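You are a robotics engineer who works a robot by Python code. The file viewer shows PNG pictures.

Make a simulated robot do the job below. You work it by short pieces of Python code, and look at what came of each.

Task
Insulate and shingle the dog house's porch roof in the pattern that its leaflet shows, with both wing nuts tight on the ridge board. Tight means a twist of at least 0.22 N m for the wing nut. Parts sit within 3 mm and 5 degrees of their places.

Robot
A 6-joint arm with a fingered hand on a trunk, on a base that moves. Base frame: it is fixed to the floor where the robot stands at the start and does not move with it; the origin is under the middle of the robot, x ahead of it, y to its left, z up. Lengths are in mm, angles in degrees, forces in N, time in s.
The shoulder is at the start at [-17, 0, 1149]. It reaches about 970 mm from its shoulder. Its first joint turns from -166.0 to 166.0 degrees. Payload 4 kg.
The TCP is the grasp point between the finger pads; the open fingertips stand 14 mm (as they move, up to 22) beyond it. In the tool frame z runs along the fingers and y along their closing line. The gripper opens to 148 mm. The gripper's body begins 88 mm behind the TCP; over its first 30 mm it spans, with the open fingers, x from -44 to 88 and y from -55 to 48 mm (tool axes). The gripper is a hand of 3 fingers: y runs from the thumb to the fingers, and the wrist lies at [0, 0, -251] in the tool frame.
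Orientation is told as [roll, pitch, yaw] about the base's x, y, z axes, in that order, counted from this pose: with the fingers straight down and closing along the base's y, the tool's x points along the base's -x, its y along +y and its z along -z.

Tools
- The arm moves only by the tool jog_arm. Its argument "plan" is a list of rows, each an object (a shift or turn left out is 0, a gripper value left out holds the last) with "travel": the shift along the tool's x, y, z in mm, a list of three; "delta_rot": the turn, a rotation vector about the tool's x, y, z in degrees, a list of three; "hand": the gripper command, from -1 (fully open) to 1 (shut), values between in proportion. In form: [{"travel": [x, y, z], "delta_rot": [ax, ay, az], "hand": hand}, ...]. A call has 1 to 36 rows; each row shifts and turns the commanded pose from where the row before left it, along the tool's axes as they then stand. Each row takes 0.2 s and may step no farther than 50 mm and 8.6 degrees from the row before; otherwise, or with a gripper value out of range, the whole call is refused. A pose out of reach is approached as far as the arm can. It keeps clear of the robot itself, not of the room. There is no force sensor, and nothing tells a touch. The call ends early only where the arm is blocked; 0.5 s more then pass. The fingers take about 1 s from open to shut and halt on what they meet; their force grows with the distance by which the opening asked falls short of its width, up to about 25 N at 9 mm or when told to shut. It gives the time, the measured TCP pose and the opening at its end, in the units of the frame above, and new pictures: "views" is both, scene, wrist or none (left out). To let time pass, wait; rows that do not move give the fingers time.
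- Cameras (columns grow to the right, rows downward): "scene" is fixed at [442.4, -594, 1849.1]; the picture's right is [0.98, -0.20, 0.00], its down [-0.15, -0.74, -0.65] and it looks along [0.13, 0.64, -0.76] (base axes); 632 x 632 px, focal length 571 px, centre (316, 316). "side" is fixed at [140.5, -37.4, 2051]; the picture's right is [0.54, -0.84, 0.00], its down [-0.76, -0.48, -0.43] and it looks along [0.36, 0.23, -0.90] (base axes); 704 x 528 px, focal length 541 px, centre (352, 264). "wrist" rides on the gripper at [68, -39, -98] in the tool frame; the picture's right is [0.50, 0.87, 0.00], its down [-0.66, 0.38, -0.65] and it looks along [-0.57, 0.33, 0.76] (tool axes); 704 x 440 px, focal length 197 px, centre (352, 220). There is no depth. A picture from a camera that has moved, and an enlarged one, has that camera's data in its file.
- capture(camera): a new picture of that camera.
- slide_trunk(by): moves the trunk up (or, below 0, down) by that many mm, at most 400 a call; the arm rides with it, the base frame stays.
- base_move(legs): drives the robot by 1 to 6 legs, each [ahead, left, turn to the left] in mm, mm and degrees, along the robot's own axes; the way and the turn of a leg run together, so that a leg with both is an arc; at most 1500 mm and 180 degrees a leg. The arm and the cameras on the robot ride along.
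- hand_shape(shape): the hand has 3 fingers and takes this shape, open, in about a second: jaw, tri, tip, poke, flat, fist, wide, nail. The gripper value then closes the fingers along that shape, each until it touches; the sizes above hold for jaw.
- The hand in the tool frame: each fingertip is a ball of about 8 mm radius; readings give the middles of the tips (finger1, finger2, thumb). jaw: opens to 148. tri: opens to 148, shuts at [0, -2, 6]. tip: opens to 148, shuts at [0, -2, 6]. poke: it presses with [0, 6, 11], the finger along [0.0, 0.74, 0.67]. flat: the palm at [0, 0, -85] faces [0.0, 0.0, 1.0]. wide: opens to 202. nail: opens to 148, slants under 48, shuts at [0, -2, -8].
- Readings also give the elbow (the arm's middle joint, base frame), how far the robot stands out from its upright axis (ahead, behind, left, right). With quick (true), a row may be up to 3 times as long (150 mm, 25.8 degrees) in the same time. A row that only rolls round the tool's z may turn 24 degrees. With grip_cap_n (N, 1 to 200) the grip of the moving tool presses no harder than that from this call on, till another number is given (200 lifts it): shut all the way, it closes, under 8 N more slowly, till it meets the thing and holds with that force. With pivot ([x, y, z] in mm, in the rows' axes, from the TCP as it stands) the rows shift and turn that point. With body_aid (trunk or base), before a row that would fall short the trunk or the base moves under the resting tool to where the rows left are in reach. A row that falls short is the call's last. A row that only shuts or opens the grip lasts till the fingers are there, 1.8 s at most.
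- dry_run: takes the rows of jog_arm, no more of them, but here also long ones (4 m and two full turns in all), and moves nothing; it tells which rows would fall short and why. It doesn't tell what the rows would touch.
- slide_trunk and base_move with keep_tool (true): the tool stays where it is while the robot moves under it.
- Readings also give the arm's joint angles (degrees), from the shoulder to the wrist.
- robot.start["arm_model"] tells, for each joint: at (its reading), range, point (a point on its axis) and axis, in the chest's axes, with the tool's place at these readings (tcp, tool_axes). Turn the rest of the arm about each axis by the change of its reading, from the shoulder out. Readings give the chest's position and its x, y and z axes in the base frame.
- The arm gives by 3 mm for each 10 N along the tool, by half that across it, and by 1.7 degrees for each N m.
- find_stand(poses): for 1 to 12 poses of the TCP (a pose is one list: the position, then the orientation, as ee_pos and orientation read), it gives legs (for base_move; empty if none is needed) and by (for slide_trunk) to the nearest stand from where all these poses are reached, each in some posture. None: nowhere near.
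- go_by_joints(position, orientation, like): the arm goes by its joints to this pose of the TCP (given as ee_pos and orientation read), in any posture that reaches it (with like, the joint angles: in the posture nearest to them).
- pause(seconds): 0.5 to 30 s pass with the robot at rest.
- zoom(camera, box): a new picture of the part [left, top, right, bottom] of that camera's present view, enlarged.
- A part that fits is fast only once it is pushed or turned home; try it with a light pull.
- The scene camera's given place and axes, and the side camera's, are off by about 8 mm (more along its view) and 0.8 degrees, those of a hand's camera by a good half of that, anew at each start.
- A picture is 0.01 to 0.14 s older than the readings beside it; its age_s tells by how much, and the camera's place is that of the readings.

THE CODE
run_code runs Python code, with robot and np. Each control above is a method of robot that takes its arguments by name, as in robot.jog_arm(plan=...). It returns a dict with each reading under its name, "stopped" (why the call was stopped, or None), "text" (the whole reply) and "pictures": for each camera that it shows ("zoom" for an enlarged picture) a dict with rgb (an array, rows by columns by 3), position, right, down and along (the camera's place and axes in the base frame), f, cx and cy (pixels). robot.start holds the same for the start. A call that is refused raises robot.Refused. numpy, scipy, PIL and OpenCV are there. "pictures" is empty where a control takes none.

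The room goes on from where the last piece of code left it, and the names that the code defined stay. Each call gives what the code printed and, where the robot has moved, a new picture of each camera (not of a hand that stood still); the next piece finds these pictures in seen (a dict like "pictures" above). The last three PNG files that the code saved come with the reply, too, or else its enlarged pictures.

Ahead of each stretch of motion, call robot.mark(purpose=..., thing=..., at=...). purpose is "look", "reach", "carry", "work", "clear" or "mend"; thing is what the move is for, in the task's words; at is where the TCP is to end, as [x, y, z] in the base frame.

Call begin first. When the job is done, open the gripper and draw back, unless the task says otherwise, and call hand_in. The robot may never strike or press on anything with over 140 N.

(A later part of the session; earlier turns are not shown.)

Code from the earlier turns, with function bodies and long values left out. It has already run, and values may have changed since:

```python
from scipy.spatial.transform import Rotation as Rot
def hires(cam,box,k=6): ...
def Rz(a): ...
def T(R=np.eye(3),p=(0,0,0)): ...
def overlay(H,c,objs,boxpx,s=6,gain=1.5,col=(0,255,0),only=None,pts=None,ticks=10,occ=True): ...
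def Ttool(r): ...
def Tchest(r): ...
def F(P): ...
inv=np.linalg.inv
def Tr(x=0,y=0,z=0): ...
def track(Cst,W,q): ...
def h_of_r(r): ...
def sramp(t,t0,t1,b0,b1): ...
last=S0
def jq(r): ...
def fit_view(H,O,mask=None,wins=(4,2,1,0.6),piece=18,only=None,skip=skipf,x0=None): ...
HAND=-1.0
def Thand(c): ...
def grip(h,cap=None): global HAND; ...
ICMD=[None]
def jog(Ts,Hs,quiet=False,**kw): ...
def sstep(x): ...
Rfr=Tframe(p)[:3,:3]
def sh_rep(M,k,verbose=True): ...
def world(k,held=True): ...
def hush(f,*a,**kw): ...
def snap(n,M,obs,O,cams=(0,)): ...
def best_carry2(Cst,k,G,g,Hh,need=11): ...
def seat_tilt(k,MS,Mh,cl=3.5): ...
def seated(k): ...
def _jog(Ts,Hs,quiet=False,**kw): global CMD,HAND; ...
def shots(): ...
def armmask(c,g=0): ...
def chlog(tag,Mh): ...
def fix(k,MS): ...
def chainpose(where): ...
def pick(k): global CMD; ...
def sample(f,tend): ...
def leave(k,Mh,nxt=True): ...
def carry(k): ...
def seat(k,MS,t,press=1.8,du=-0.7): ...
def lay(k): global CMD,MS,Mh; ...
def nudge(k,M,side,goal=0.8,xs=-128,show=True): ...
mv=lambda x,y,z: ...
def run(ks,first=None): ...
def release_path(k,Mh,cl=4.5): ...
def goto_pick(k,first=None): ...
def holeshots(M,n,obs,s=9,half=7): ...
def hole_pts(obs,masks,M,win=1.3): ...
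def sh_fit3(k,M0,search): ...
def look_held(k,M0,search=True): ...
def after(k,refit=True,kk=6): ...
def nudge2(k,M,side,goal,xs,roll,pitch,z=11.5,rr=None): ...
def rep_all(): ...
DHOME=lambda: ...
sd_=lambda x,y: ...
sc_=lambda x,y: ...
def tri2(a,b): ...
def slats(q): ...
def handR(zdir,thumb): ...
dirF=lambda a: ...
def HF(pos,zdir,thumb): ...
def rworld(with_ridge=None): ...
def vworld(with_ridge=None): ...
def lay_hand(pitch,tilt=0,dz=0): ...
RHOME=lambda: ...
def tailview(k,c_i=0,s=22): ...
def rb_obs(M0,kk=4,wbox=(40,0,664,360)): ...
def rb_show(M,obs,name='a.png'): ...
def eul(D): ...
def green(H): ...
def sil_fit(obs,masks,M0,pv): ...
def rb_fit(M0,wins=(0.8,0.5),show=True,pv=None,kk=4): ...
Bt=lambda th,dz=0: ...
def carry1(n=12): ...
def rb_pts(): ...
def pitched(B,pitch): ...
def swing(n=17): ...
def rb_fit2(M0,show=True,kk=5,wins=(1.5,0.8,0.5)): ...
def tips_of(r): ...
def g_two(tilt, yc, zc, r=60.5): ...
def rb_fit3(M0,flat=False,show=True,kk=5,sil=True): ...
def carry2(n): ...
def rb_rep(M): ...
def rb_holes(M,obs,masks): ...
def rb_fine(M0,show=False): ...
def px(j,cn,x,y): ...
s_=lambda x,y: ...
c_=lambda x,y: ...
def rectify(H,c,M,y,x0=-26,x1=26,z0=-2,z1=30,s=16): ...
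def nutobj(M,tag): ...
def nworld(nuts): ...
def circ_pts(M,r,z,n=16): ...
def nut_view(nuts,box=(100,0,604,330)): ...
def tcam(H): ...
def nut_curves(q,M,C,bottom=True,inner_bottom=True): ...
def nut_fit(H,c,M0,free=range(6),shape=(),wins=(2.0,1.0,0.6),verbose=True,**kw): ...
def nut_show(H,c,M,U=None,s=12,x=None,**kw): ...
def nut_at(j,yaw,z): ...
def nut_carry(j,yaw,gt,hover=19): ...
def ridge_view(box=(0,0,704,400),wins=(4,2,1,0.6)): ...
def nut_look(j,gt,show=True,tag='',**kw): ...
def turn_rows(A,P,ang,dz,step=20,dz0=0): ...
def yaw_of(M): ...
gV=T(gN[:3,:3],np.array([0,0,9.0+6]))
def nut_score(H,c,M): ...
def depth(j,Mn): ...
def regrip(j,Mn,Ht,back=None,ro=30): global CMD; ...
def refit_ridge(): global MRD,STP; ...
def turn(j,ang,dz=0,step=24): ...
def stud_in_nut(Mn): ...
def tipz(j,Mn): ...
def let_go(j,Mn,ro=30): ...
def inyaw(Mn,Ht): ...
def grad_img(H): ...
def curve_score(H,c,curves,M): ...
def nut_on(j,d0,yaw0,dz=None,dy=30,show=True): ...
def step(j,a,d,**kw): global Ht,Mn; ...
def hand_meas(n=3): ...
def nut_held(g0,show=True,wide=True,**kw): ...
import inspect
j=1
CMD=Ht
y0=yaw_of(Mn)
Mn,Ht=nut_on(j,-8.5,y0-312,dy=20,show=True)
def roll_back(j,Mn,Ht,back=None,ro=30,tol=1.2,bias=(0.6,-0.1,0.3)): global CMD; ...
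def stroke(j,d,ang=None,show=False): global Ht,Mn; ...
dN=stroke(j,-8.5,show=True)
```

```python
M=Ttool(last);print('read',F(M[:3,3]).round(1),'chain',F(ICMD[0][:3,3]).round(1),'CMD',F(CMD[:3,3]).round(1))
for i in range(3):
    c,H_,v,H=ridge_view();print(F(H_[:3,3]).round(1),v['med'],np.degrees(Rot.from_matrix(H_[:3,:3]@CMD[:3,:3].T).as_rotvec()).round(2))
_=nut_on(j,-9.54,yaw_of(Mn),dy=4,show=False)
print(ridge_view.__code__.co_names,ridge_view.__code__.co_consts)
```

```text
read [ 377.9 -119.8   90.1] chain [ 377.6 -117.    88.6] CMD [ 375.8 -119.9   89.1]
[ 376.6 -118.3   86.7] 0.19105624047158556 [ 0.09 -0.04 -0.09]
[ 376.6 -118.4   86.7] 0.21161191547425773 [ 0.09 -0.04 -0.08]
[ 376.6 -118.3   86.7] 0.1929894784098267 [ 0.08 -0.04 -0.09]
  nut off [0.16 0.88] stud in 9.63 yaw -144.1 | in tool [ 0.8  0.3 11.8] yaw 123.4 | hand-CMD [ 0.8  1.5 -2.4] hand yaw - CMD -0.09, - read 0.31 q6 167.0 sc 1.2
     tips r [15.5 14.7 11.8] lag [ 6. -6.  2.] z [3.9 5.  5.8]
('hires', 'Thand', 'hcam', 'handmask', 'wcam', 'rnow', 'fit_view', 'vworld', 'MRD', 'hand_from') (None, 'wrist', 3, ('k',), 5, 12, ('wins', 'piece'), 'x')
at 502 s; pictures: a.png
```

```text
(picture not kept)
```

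```python
g0=inv(Ht)@Mn
H2=hires('wrist',(308,160,382,245),k=6)
for dz in (0,2.3):
    gg=g0.copy();gg[:3,3]+=np.array([-0.57,0.33,0.76])*dz/0.76
    gf,xA,U=nut_fit(H2,tcam(H2),gg,verbose=False,inner_bottom=False);print(gf[:3,3].round(1))
c,H_,v,H=ridge_view()
print({k:(v[k] if np.ndim(v[k])==0 else np.shape(v[k])) for k in v})
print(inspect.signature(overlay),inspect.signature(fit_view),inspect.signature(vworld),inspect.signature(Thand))
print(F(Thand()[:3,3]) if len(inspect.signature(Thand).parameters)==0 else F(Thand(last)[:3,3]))
```

```text
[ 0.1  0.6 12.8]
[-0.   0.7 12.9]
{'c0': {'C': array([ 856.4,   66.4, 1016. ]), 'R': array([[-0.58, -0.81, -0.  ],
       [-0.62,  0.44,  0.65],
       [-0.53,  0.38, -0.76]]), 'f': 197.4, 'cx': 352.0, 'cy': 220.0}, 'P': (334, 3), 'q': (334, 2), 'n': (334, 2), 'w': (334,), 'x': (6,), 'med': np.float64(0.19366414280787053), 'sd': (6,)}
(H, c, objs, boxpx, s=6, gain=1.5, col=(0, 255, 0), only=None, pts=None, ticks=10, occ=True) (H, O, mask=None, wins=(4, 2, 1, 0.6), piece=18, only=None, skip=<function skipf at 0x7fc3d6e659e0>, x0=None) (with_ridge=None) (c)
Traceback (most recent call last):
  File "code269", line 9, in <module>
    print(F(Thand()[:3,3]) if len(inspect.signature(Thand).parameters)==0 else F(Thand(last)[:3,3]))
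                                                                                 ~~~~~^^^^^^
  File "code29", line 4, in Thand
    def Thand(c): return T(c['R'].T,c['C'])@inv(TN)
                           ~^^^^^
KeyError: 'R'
at 502 s; pictures: 3405_zoom.png, 3406_zoom.png, 3407_zoom.png
```

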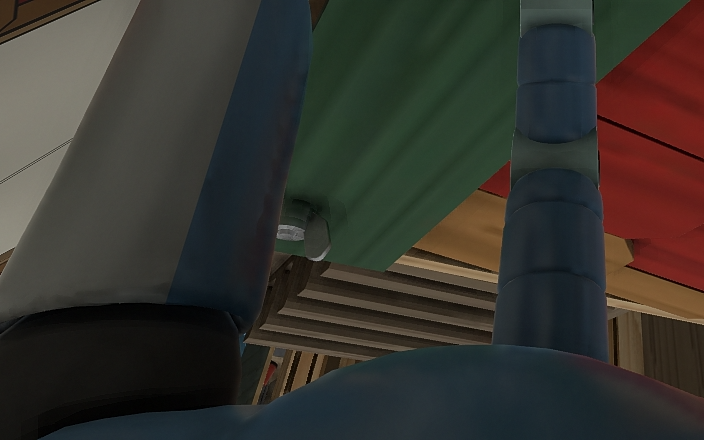

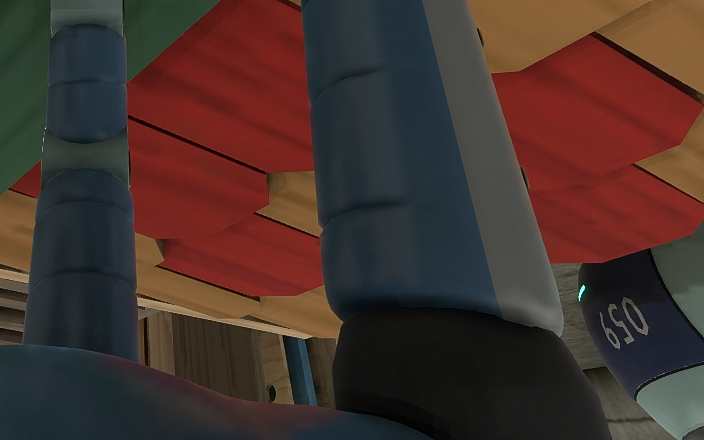

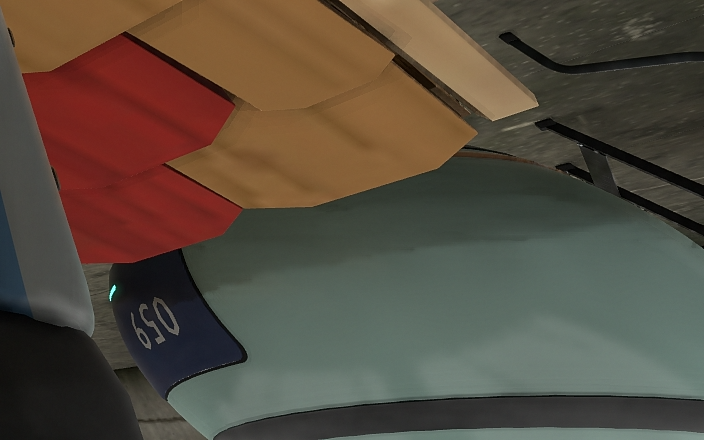

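```python
dN=stroke(j,dN,show=True)
M=Ttool(last);print('read',F(M[:3,3]).round(1),'chain',F(ICMD[0][:3,3]).round(1),'CMD',F(CMD[:3,3]).round(1))
```

```text
nut off [-0.19  0.24] stud in 9.71 yaw -144.7 | in tool [-0.7 -1.  13.6] yaw 122.9 | hand-CMD [-0.8 -0.7 -0.6] hand yaw - CMD -0.16, - read -0.07 q6 166.7 sc 1.7
     tips r [30.4 29.3 31. ] lag [ 2. -2. -0.] z [5.6 6.  5.8]
  nut off [-0.26  0.39] stud in 9.73 yaw -144.8 | in tool [ 0.6 -1.5 12.6] yaw -179.9 | hand-CMD [-0.1  1.8 -0.6] hand yaw - CMD -0.22, - read 0.14 q6 -135.8 sc 1.9
     tips r [29.9 30.6 29.8] lag [-1.  0.  1.] z [5.6 5.6 6.8]
  nut off [-0.3   0.39] stud in 9.74 yaw -144.9 | in tool [-0.3  0.5 13.2] yaw 179.6 | hand-CMD [-0.2 -0.1 -0.4] hand yaw - CMD 0.17, - read 0.14 q6 -136.1 sc 1.5
     tips r [29.9 30.6 29.8] lag [-1.  0.  1.] z [5.6 5.6 6.8]
     hand - aim [ 0.1 -0.5 -0.4] rolled 303
   grip 13.8 [[13.2, 8.2, 4.4], [-11.0, 7.9, 7.5], [-0.1, -14.8, 5.9]]
  nut off [-0.22  0.24] stud in 10.85 yaw -89.8 | in tool [ 0.5 -0.2 13.2] yaw 178.1 | hand-CMD [-0.8  1.   0.2] hand yaw - CMD -0.28, - read 0.06 q6 167.1 sc 1.7
     tips r [14.1 13.1 14.5] lag [-4.  2. -2.] z [5.4 6.2 5.6]
   turned 303, depth now -10.59
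read [ 377.8 -118.7   89.3] chain [ 378.7 -117.4   88. ] CMD [ 376.6 -120.3   86.8]
at 513 s; pictures: scene, wrist, side, a.png
```

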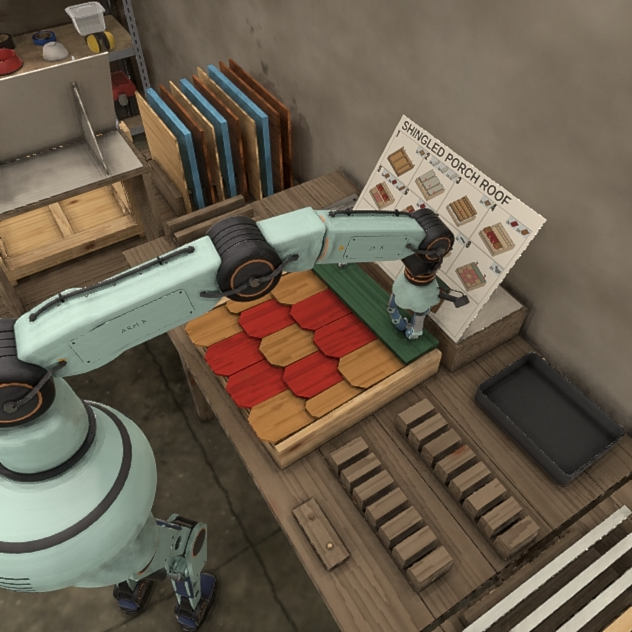

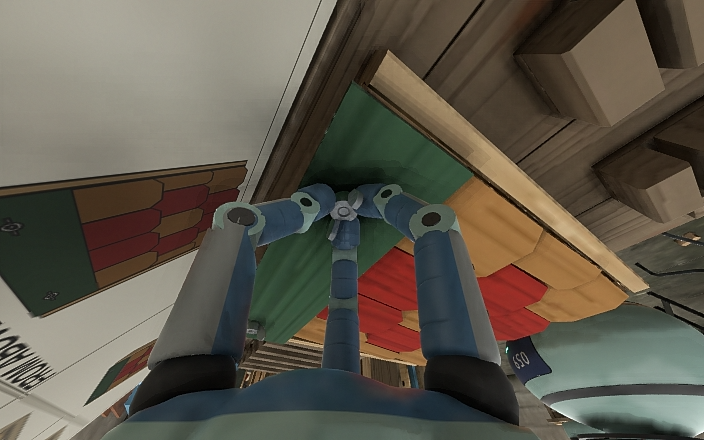

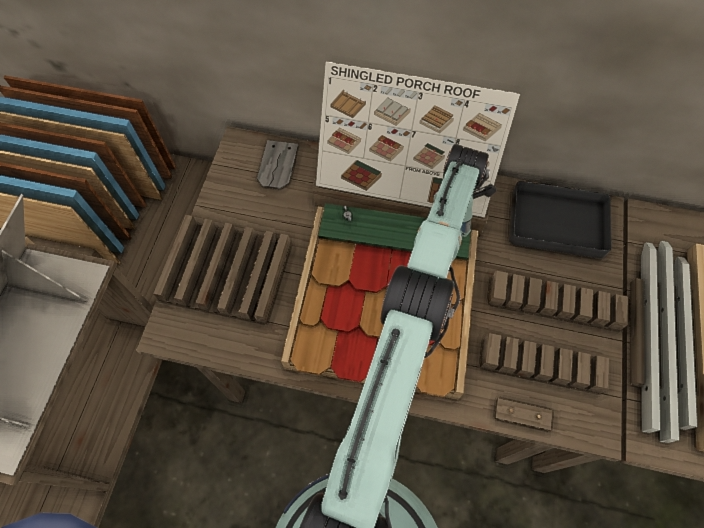

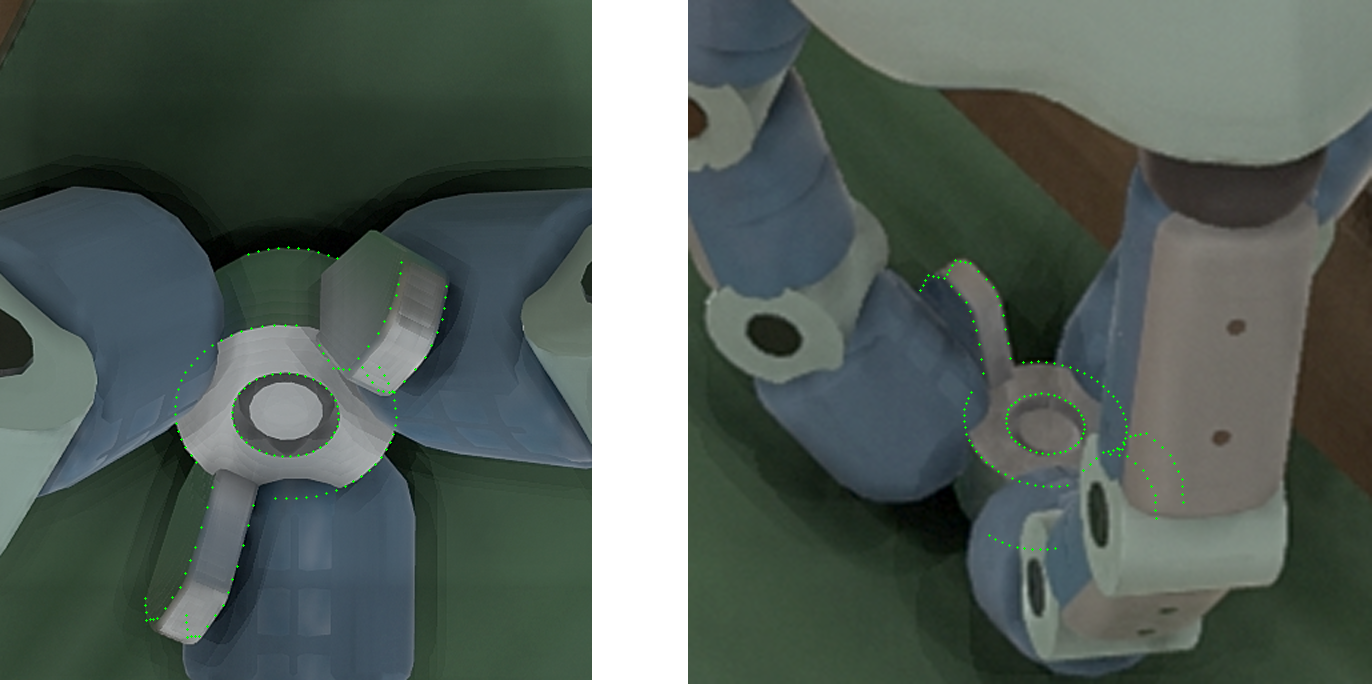

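```python
dN=-10.8
Mn,Ht=nut_on(j,dN,yaw_of(Mn),dy=4,show=False)
Mn,Ht=let_go(j,Mn)
Mn,Ht=roll_back(j,Mn,Ht,bias=(0.4,0.6,0.0),tol=1.3)
hush(grip,1,12);print('   grip',last['width'],last['fingertips'])
a=168-jq(last)[5];y0=yaw_of(Mn)
turn(j,a,dz=0.5);dN-=1.25*a/360
Mn,Ht=nut_on(j,dN,y0-a,dy=20,show=True);print('turned',a,dN,'tips z',F(Ht[:3,3])[2]-6)
```

```text
nut off [-0.32  0.38] stud in 10.85 yaw -89.8 | in tool [ 0.4 -0.1 13.4] yaw 178.1 | hand-CMD [-0.8  1.   0.3] hand yaw - CMD -0.28, - read 0.06 q6 167.1 sc 1.2
     tips r [14.1 13.1 14.5] lag [-4.  2. -2.] z [5.4 6.2 5.6]
  nut off [-0.25  0.24] stud in 10.85 yaw -89.7 | in tool [ 0.   0.1 14.8] yaw 178.0 | hand-CMD [-0.6  0.5  1.7] hand yaw - CMD -0.17, - read 0.07 q6 167.0 sc 2.3
     tips r [30.1 31.1 29.9] lag [-1. -1. -0.] z [5.1 6.3 6.2]
  nut off [-0.03  0.12] stud in 10.84 yaw -89.1 | in tool [-0.3  1.4 13.1] yaw -119.4 | hand-CMD [ 0.8 -0.7 -0.8] hand yaw - CMD 0.02, - read 0.01 q6 -131.4 sc 1.6
     tips r [30.  29.8 29.9] lag [ 0.  0. -0.] z [5.8 5.5 6.2]
     hand - aim [ 0.5 -1.4 -0.8] rolled 298
   grip 9.7 [[16.0, 9.1, 7.6], [-15.1, 8.1, 6.2], [0.5, -12.3, 8.0]]
  nut off [-0.37  0.38] stud in 11.91 yaw -24.1 | in tool [ 1.   3.9 14. ] yaw -115.4 | hand-CMD [2.1 1.8 0.4] hand yaw - CMD 0.16, - read 0.16 q6 168.3 sc 1.9
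     tips r [15.7 13.   9. ] lag [ 8. -3.  3.] z [6.9 5.5 6.5]
turned 299.2 -11.83888888888889 tips z 80.62216044235629
at 522 s; pictures: scene, wrist, side, a.png
```

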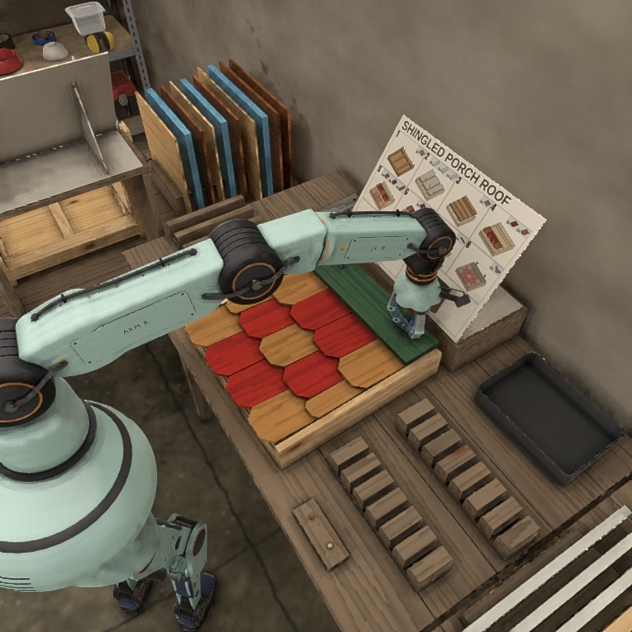

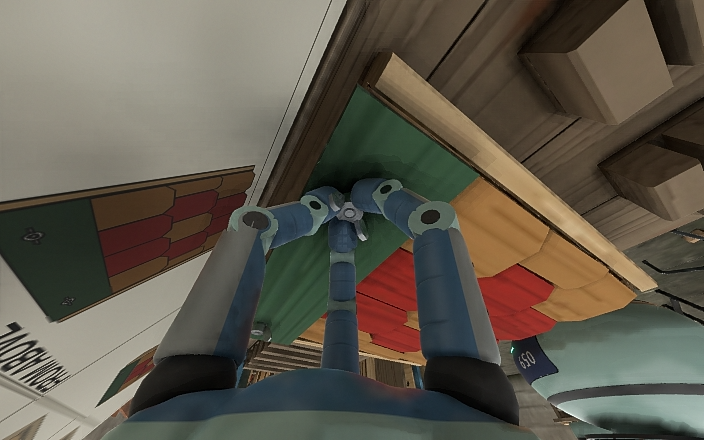

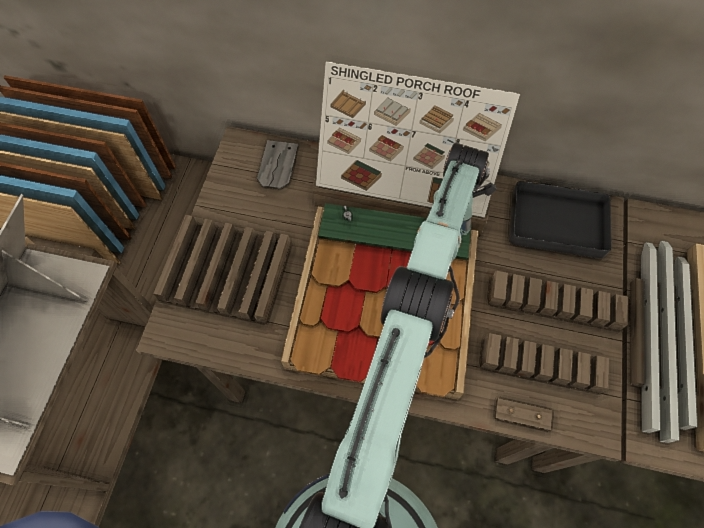

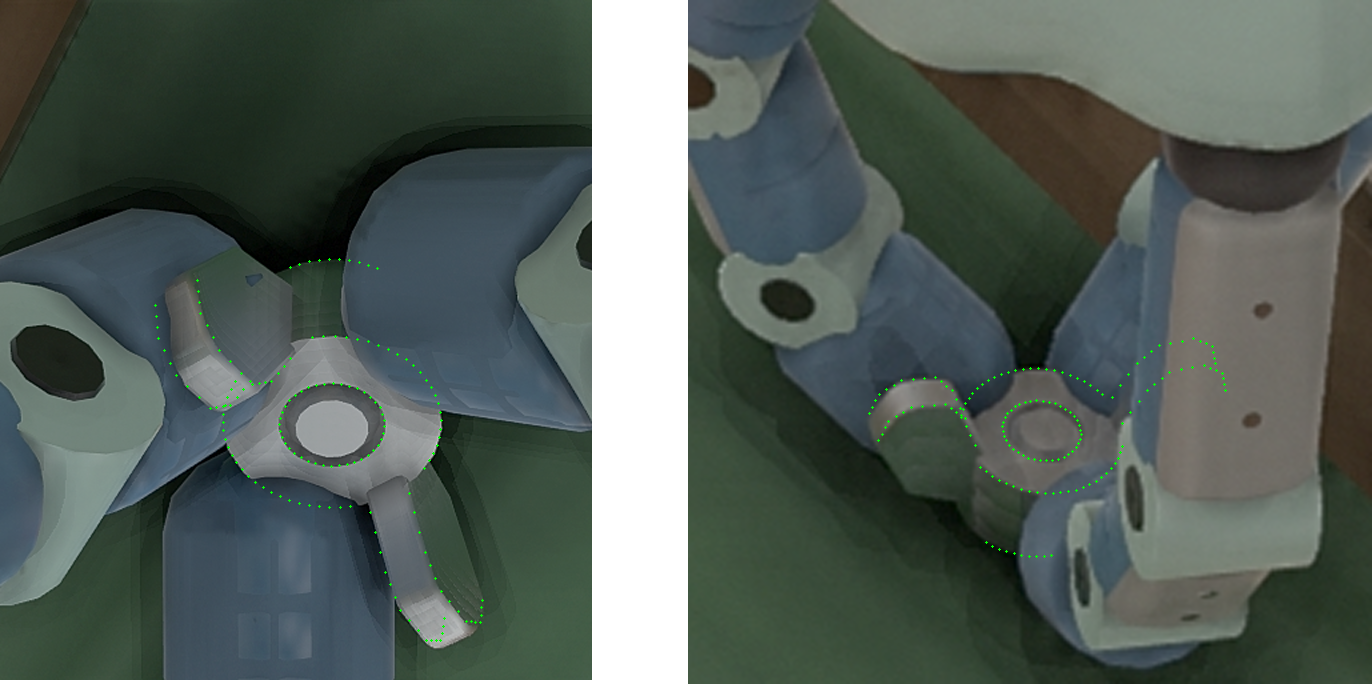

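```python
dN=-11.88
Mn,Ht=nut_on(j,dN,yaw_of(Mn),dy=4,show=False)
Mn,Ht=let_go(j,Mn)
Mn,Ht=roll_back(j,Mn,Ht,bias=(0.5,0.2,-0.2),tol=1.1)
Mn,Ht=nut_on(j,dN,yaw_of(Mn),dy=4,show=True);print('tips z',F(Ht[:3,3])[2]-6)
```

```text
nut off [-0.39  0.41] stud in 11.92 yaw -24.1 | in tool [ 1.   4.  14.1] yaw -115.4 | hand-CMD [2.1 1.8 0.4] hand yaw - CMD 0.16, - read 0.16 q6 168.3 sc 1.2
     tips r [15.7 13.   9. ] lag [ 8. -3.  3.] z [6.9 5.5 6.5]
  nut off [-0.35  0.46] stud in 11.90 yaw -24.0 | in tool [ 0.1  0.9 14.6] yaw -115.0 | hand-CMD [-0.8  1.   0.9] hand yaw - CMD -0.06, - read 0.05 q6 168.4 sc 2.2
     tips r [30.1 29.5 29.2] lag [ 1.  2. -0.] z [5.4 5.7 5.9]
  nut off [-0.1   0.54] stud in 11.92 yaw -25.3 | in tool [-0.5  0.6 15.3] yaw -61.5 | hand-CMD [ 0.3 -0.2  0.1] hand yaw - CMD 0.22, - read 0.12 q6 -137.3 sc 1.2
     tips r [30.1 29.5 29.2] lag [ 1.  2. -0.] z [5.4 5.7 5.9]
     hand - aim [-0.1 -0.9  0.3] rolled 305
  nut off [-0.15  0.52] stud in 11.93 yaw -25.2 | in tool [-0.5  0.6 15.3] yaw -61.3 | hand-CMD [-0.1  0.5 -0. ] hand yaw - CMD -0.01, - read 0.11 q6 -137.3 sc 1.1
     tips r [30.1 29.5 29.2] lag [ 1.  2. -0.] z [5.4 5.7 5.9]
tips z 81.84097560679515
at 527 s; pictures: scene, wrist, side, a.png
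```

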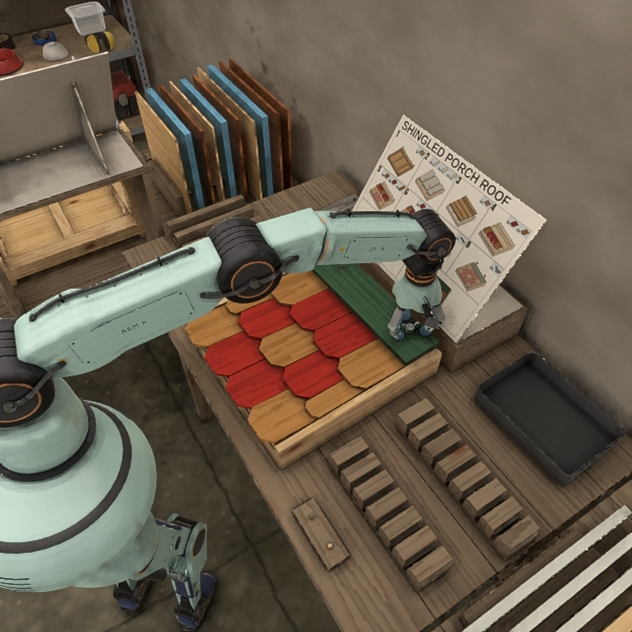

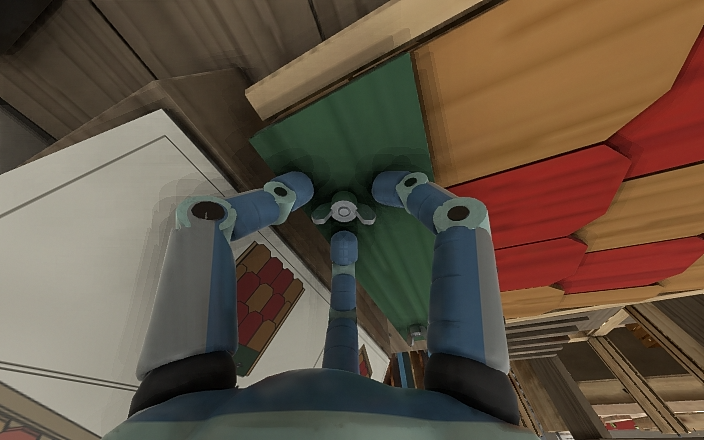

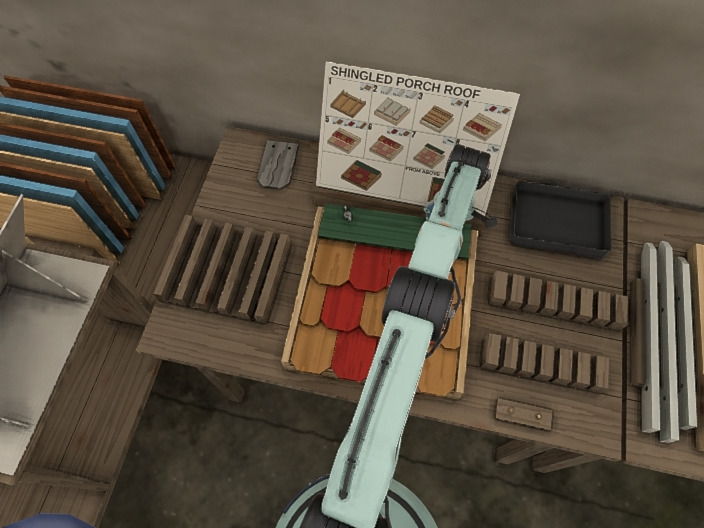

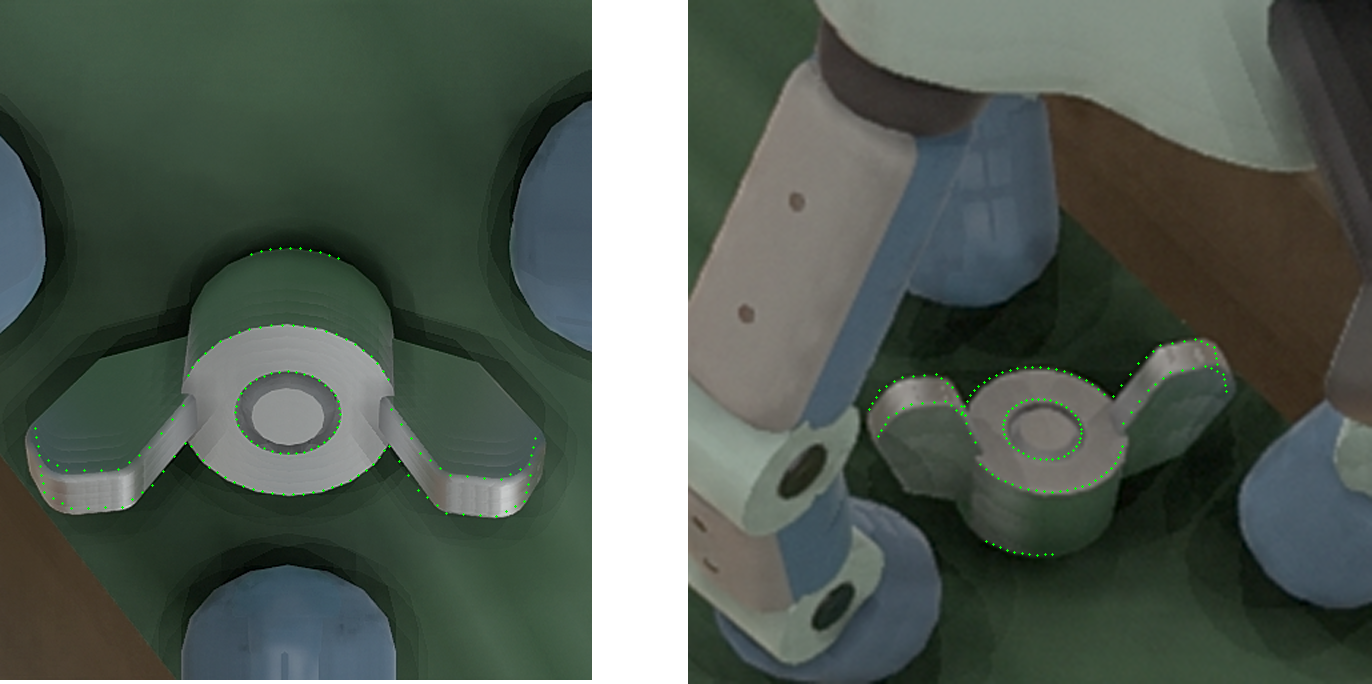

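```python
CMD=Ht
B=Tr(0,0,-0.7)@CMD
assert jog([B],[h_of_r(24)],quiet=True)
hush(grip,1,12);print('   grip',last['width'],last['fingertips'])
a=200;y0=yaw_of(Mn)
turn(j,a,dz=0.3);dN-=1.25*a/360
Mn,Ht=nut_on(j,dN,y0-a+8,dy=20,show=True);print('turned',a,dN,'tips z',F(Ht[:3,3])[2]-6,'expected yaw',(y0-a+180)%360-180)
```

```text
grip 8.1 [[15.6, 8.3, 6.0], [-14.9, 9.1, 6.9], [0.2, -12.7, 7.3]]
  nut off [-0.9   0.74] stud in 12.78 yaw 139.7 | in tool [-2.   2.7 16.4] yaw -56.0 | hand-CMD [-0.1  3.3  1.4] hand yaw - CMD -0.50, - read 0.21 q6 64.1 sc 1.3
     tips r [13.7 15.7 11.5] lag [-1. -5.  4.] z [5.6 6.2 5.5]
turned 200 -12.574444444444445 tips z 82.2614244577577 expected yaw 134.84969763914978
at 531 s; pictures: scene, wrist, side, a.png
```

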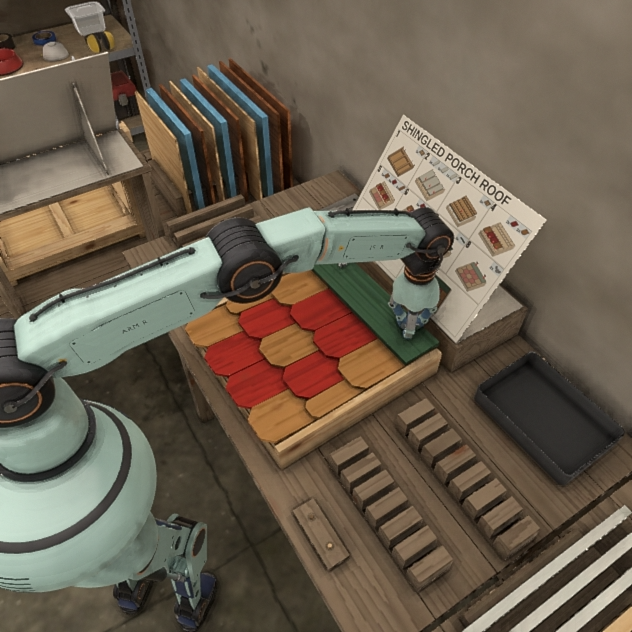

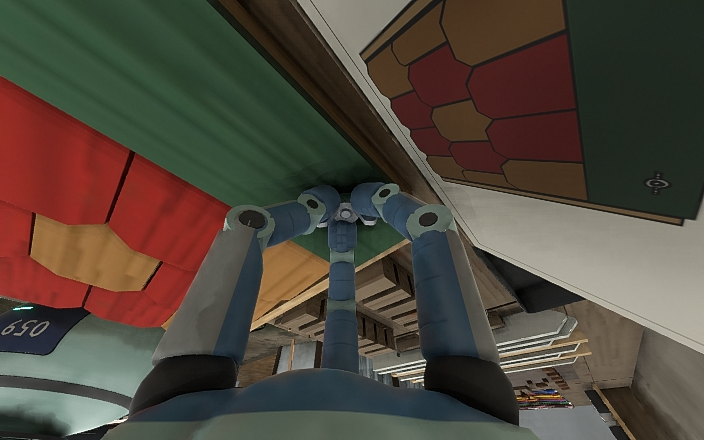

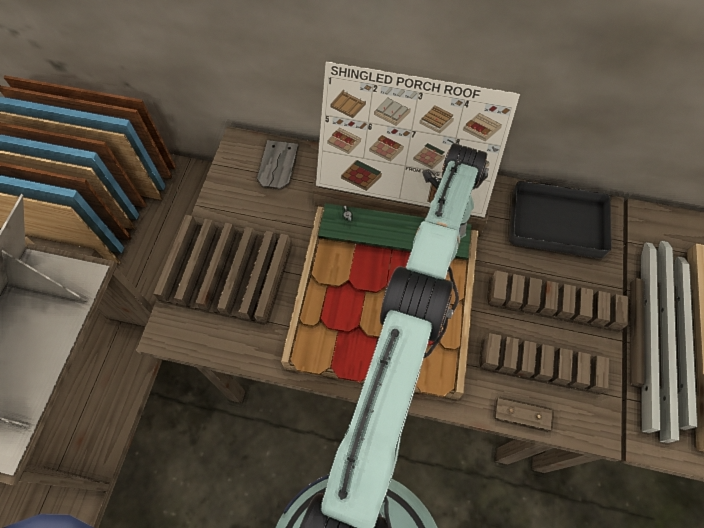

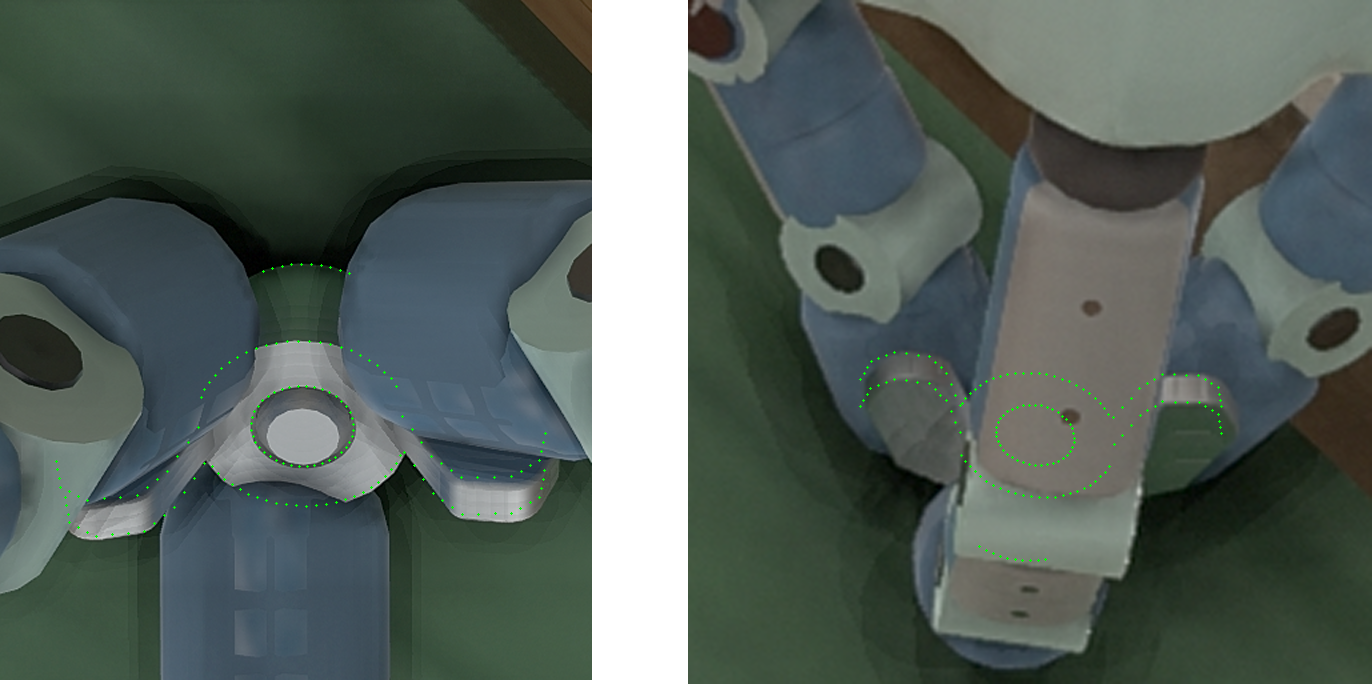

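```python
M=Ttool(last);print('     read-chain',(F(M[:3,3])-F(ICMD[0][:3,3])).round(1),np.degrees(Rot.from_matrix(M[:3,:3]@ICMD[0][:3,:3].T).as_rotvec()).round(2))
step(j,30,-12.7)
```

```text
read-chain [ 1.4 -1.6  1.8] [ 0.34  0.16 -0.46]
  nut off [-0.37 -0.25] stud in 12.67 yaw 110.6 | in tool [-0.4  2.1 14.7] yaw -55.0 | hand-CMD [-0.1  1.3 -0.4] hand yaw - CMD -0.64, - read 0.07 q6 94.0 sc 1.5
     tips r [15.1 15.4 11.5] lag [3. 0. 4.] z [4.7 6.  5.5]
     read-chain [-1.4 -1.6  2.3] [ 0.28  0.18 -0.45]
at 532 s; pictures: scene, wrist, side, a.png
```

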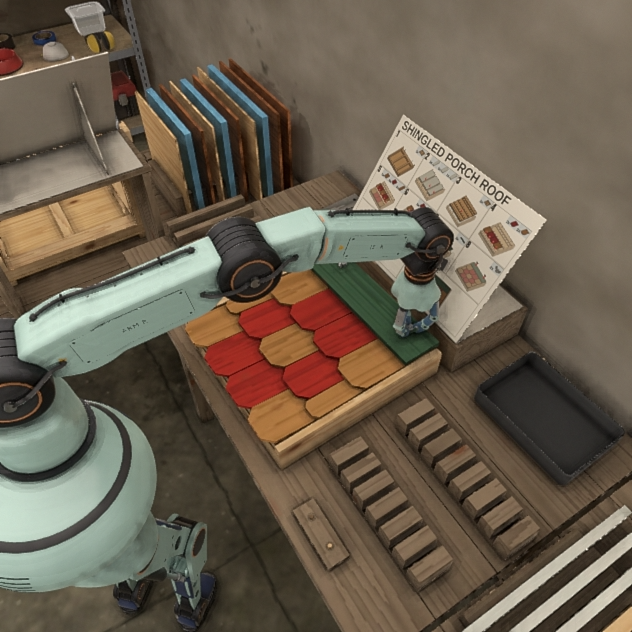

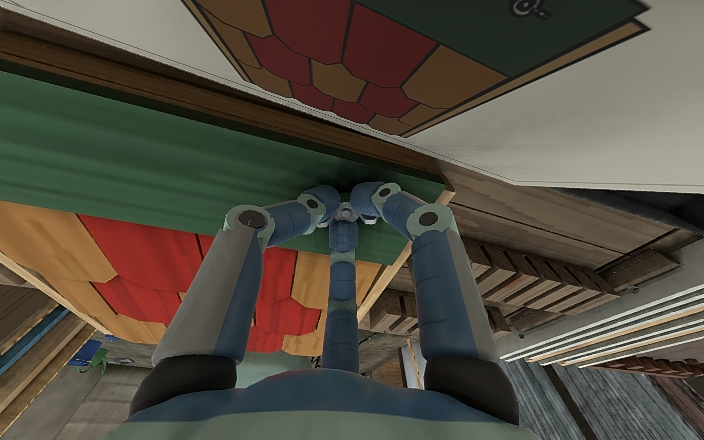

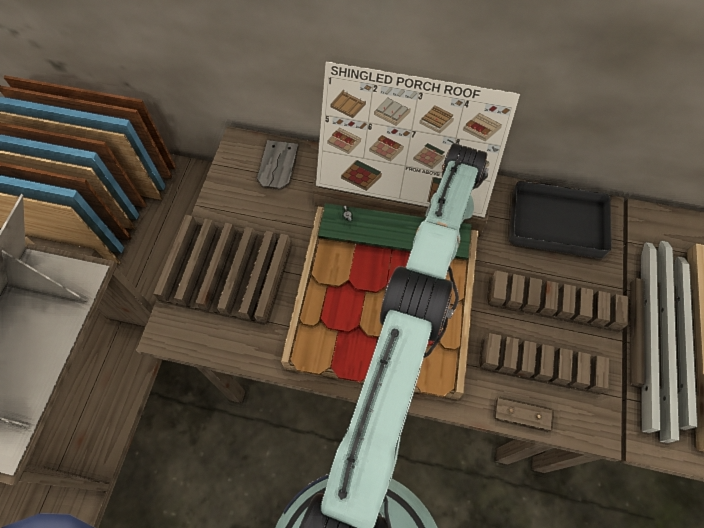

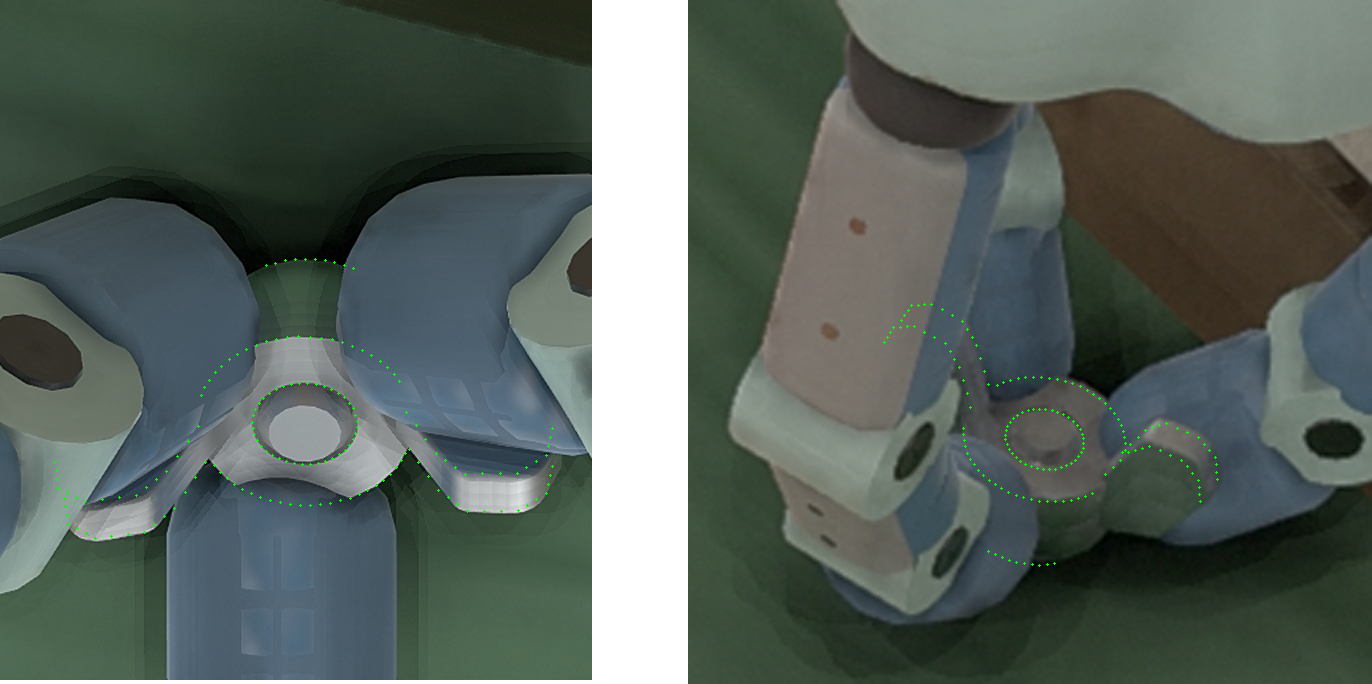

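```python
step(j,36,-12.8)
```

```text
nut off [-0.26 -0.13] stud in 12.79 yaw 79.1 | in tool [ 0.4  2.1 14.7] yaw -51.0 | hand-CMD [ 0.3  1.6 -0.5] hand yaw - CMD -0.10, - read 0.11 q6 129.2 sc 1.5
     tips r [14.3 13.5 11.5] lag [ 6. -1.  4.] z [5.3 6.5 5.5]
     read-chain [ 0.9 -1.2  2.7] [ 0.48 -0.15  0.05]
at 534 s; pictures: scene, wrist, side, a.png
```

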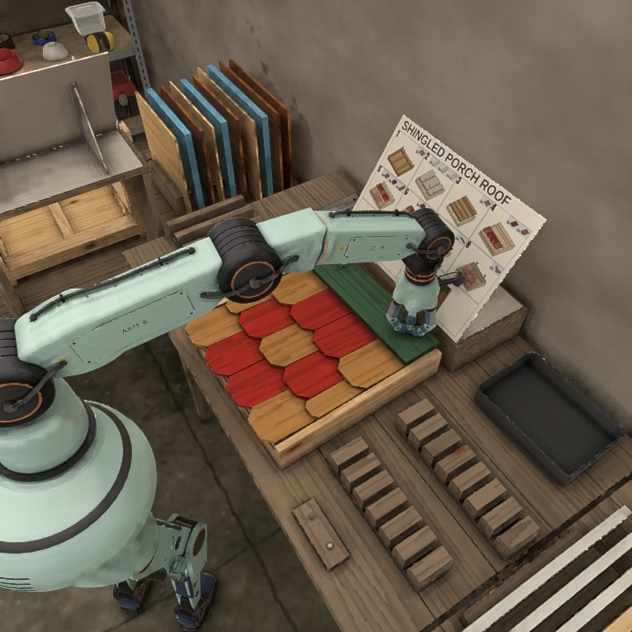

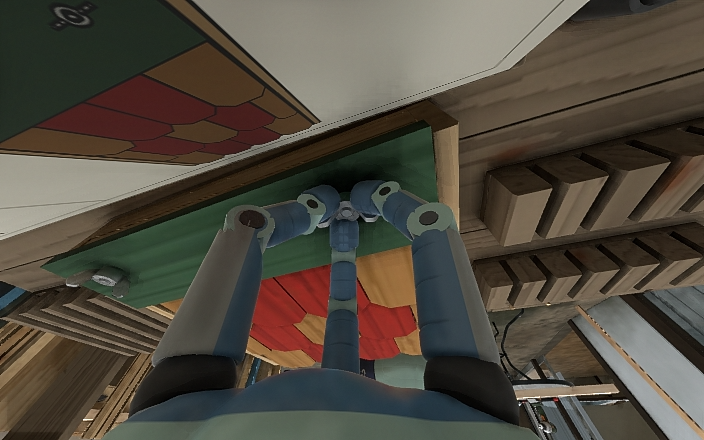

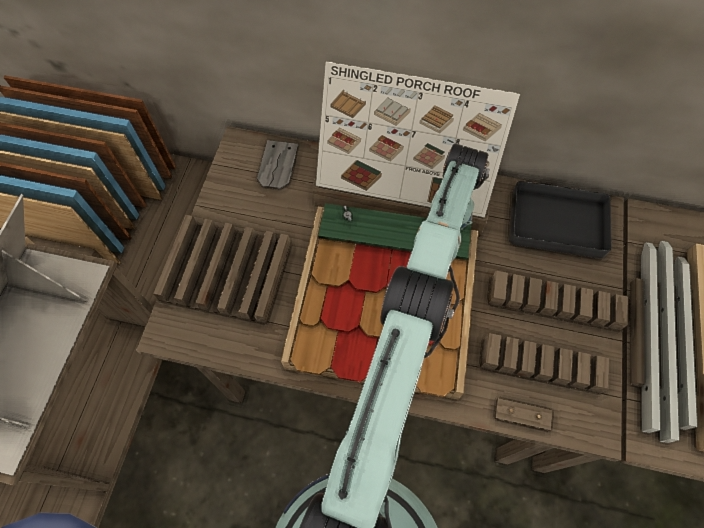

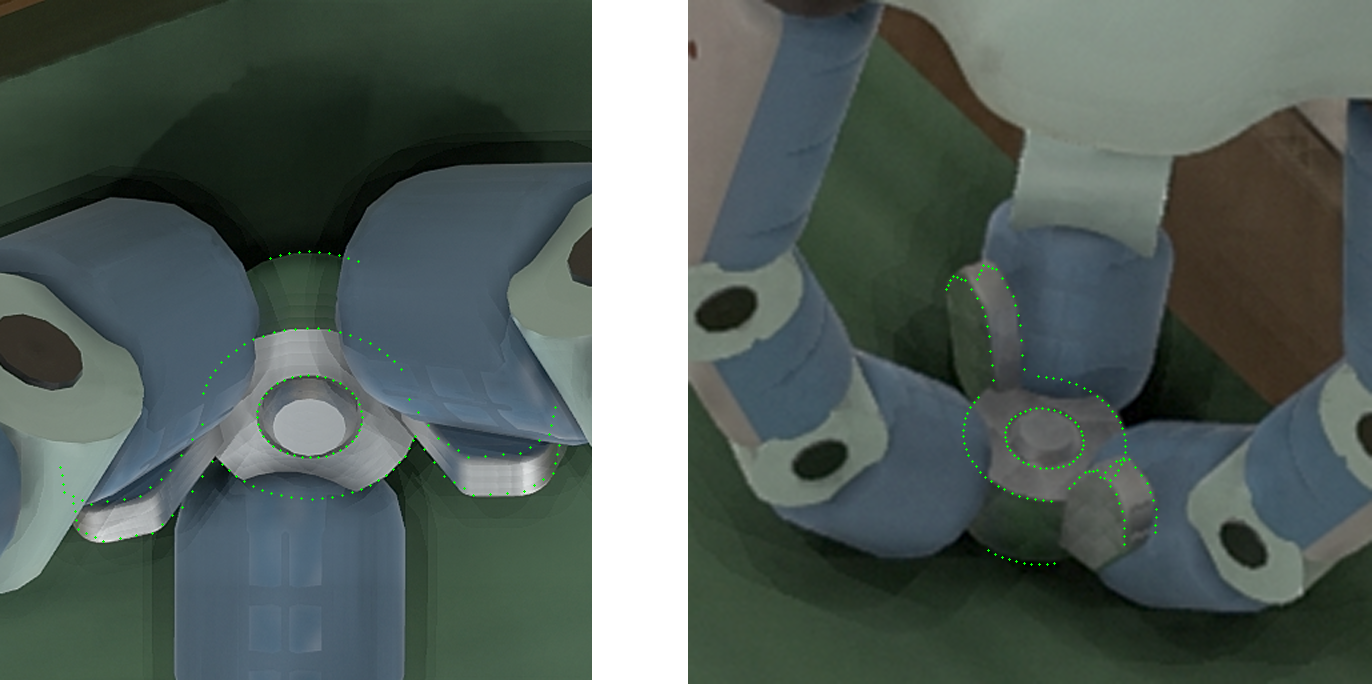

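```python
step(j,38,-12.88)
```

```text
nut off [-0.33  0.29] stud in 12.84 yaw 60.4 | in tool [-0.4  2.4 15.3] yaw -31.7 | hand-CMD [1.5 0.5 0. ] hand yaw - CMD -0.04, - read -0.03 q6 166.9 sc 1.6
     tips r [14.3 15.4 11.5] lag [17.  9.  4.] z [4.3 6.5 5.5]
     read-chain [ 1.9 -3.2  2.1] [0.49 0.18 0.25]
at 535 s; pictures: scene, wrist, side, a.png
```

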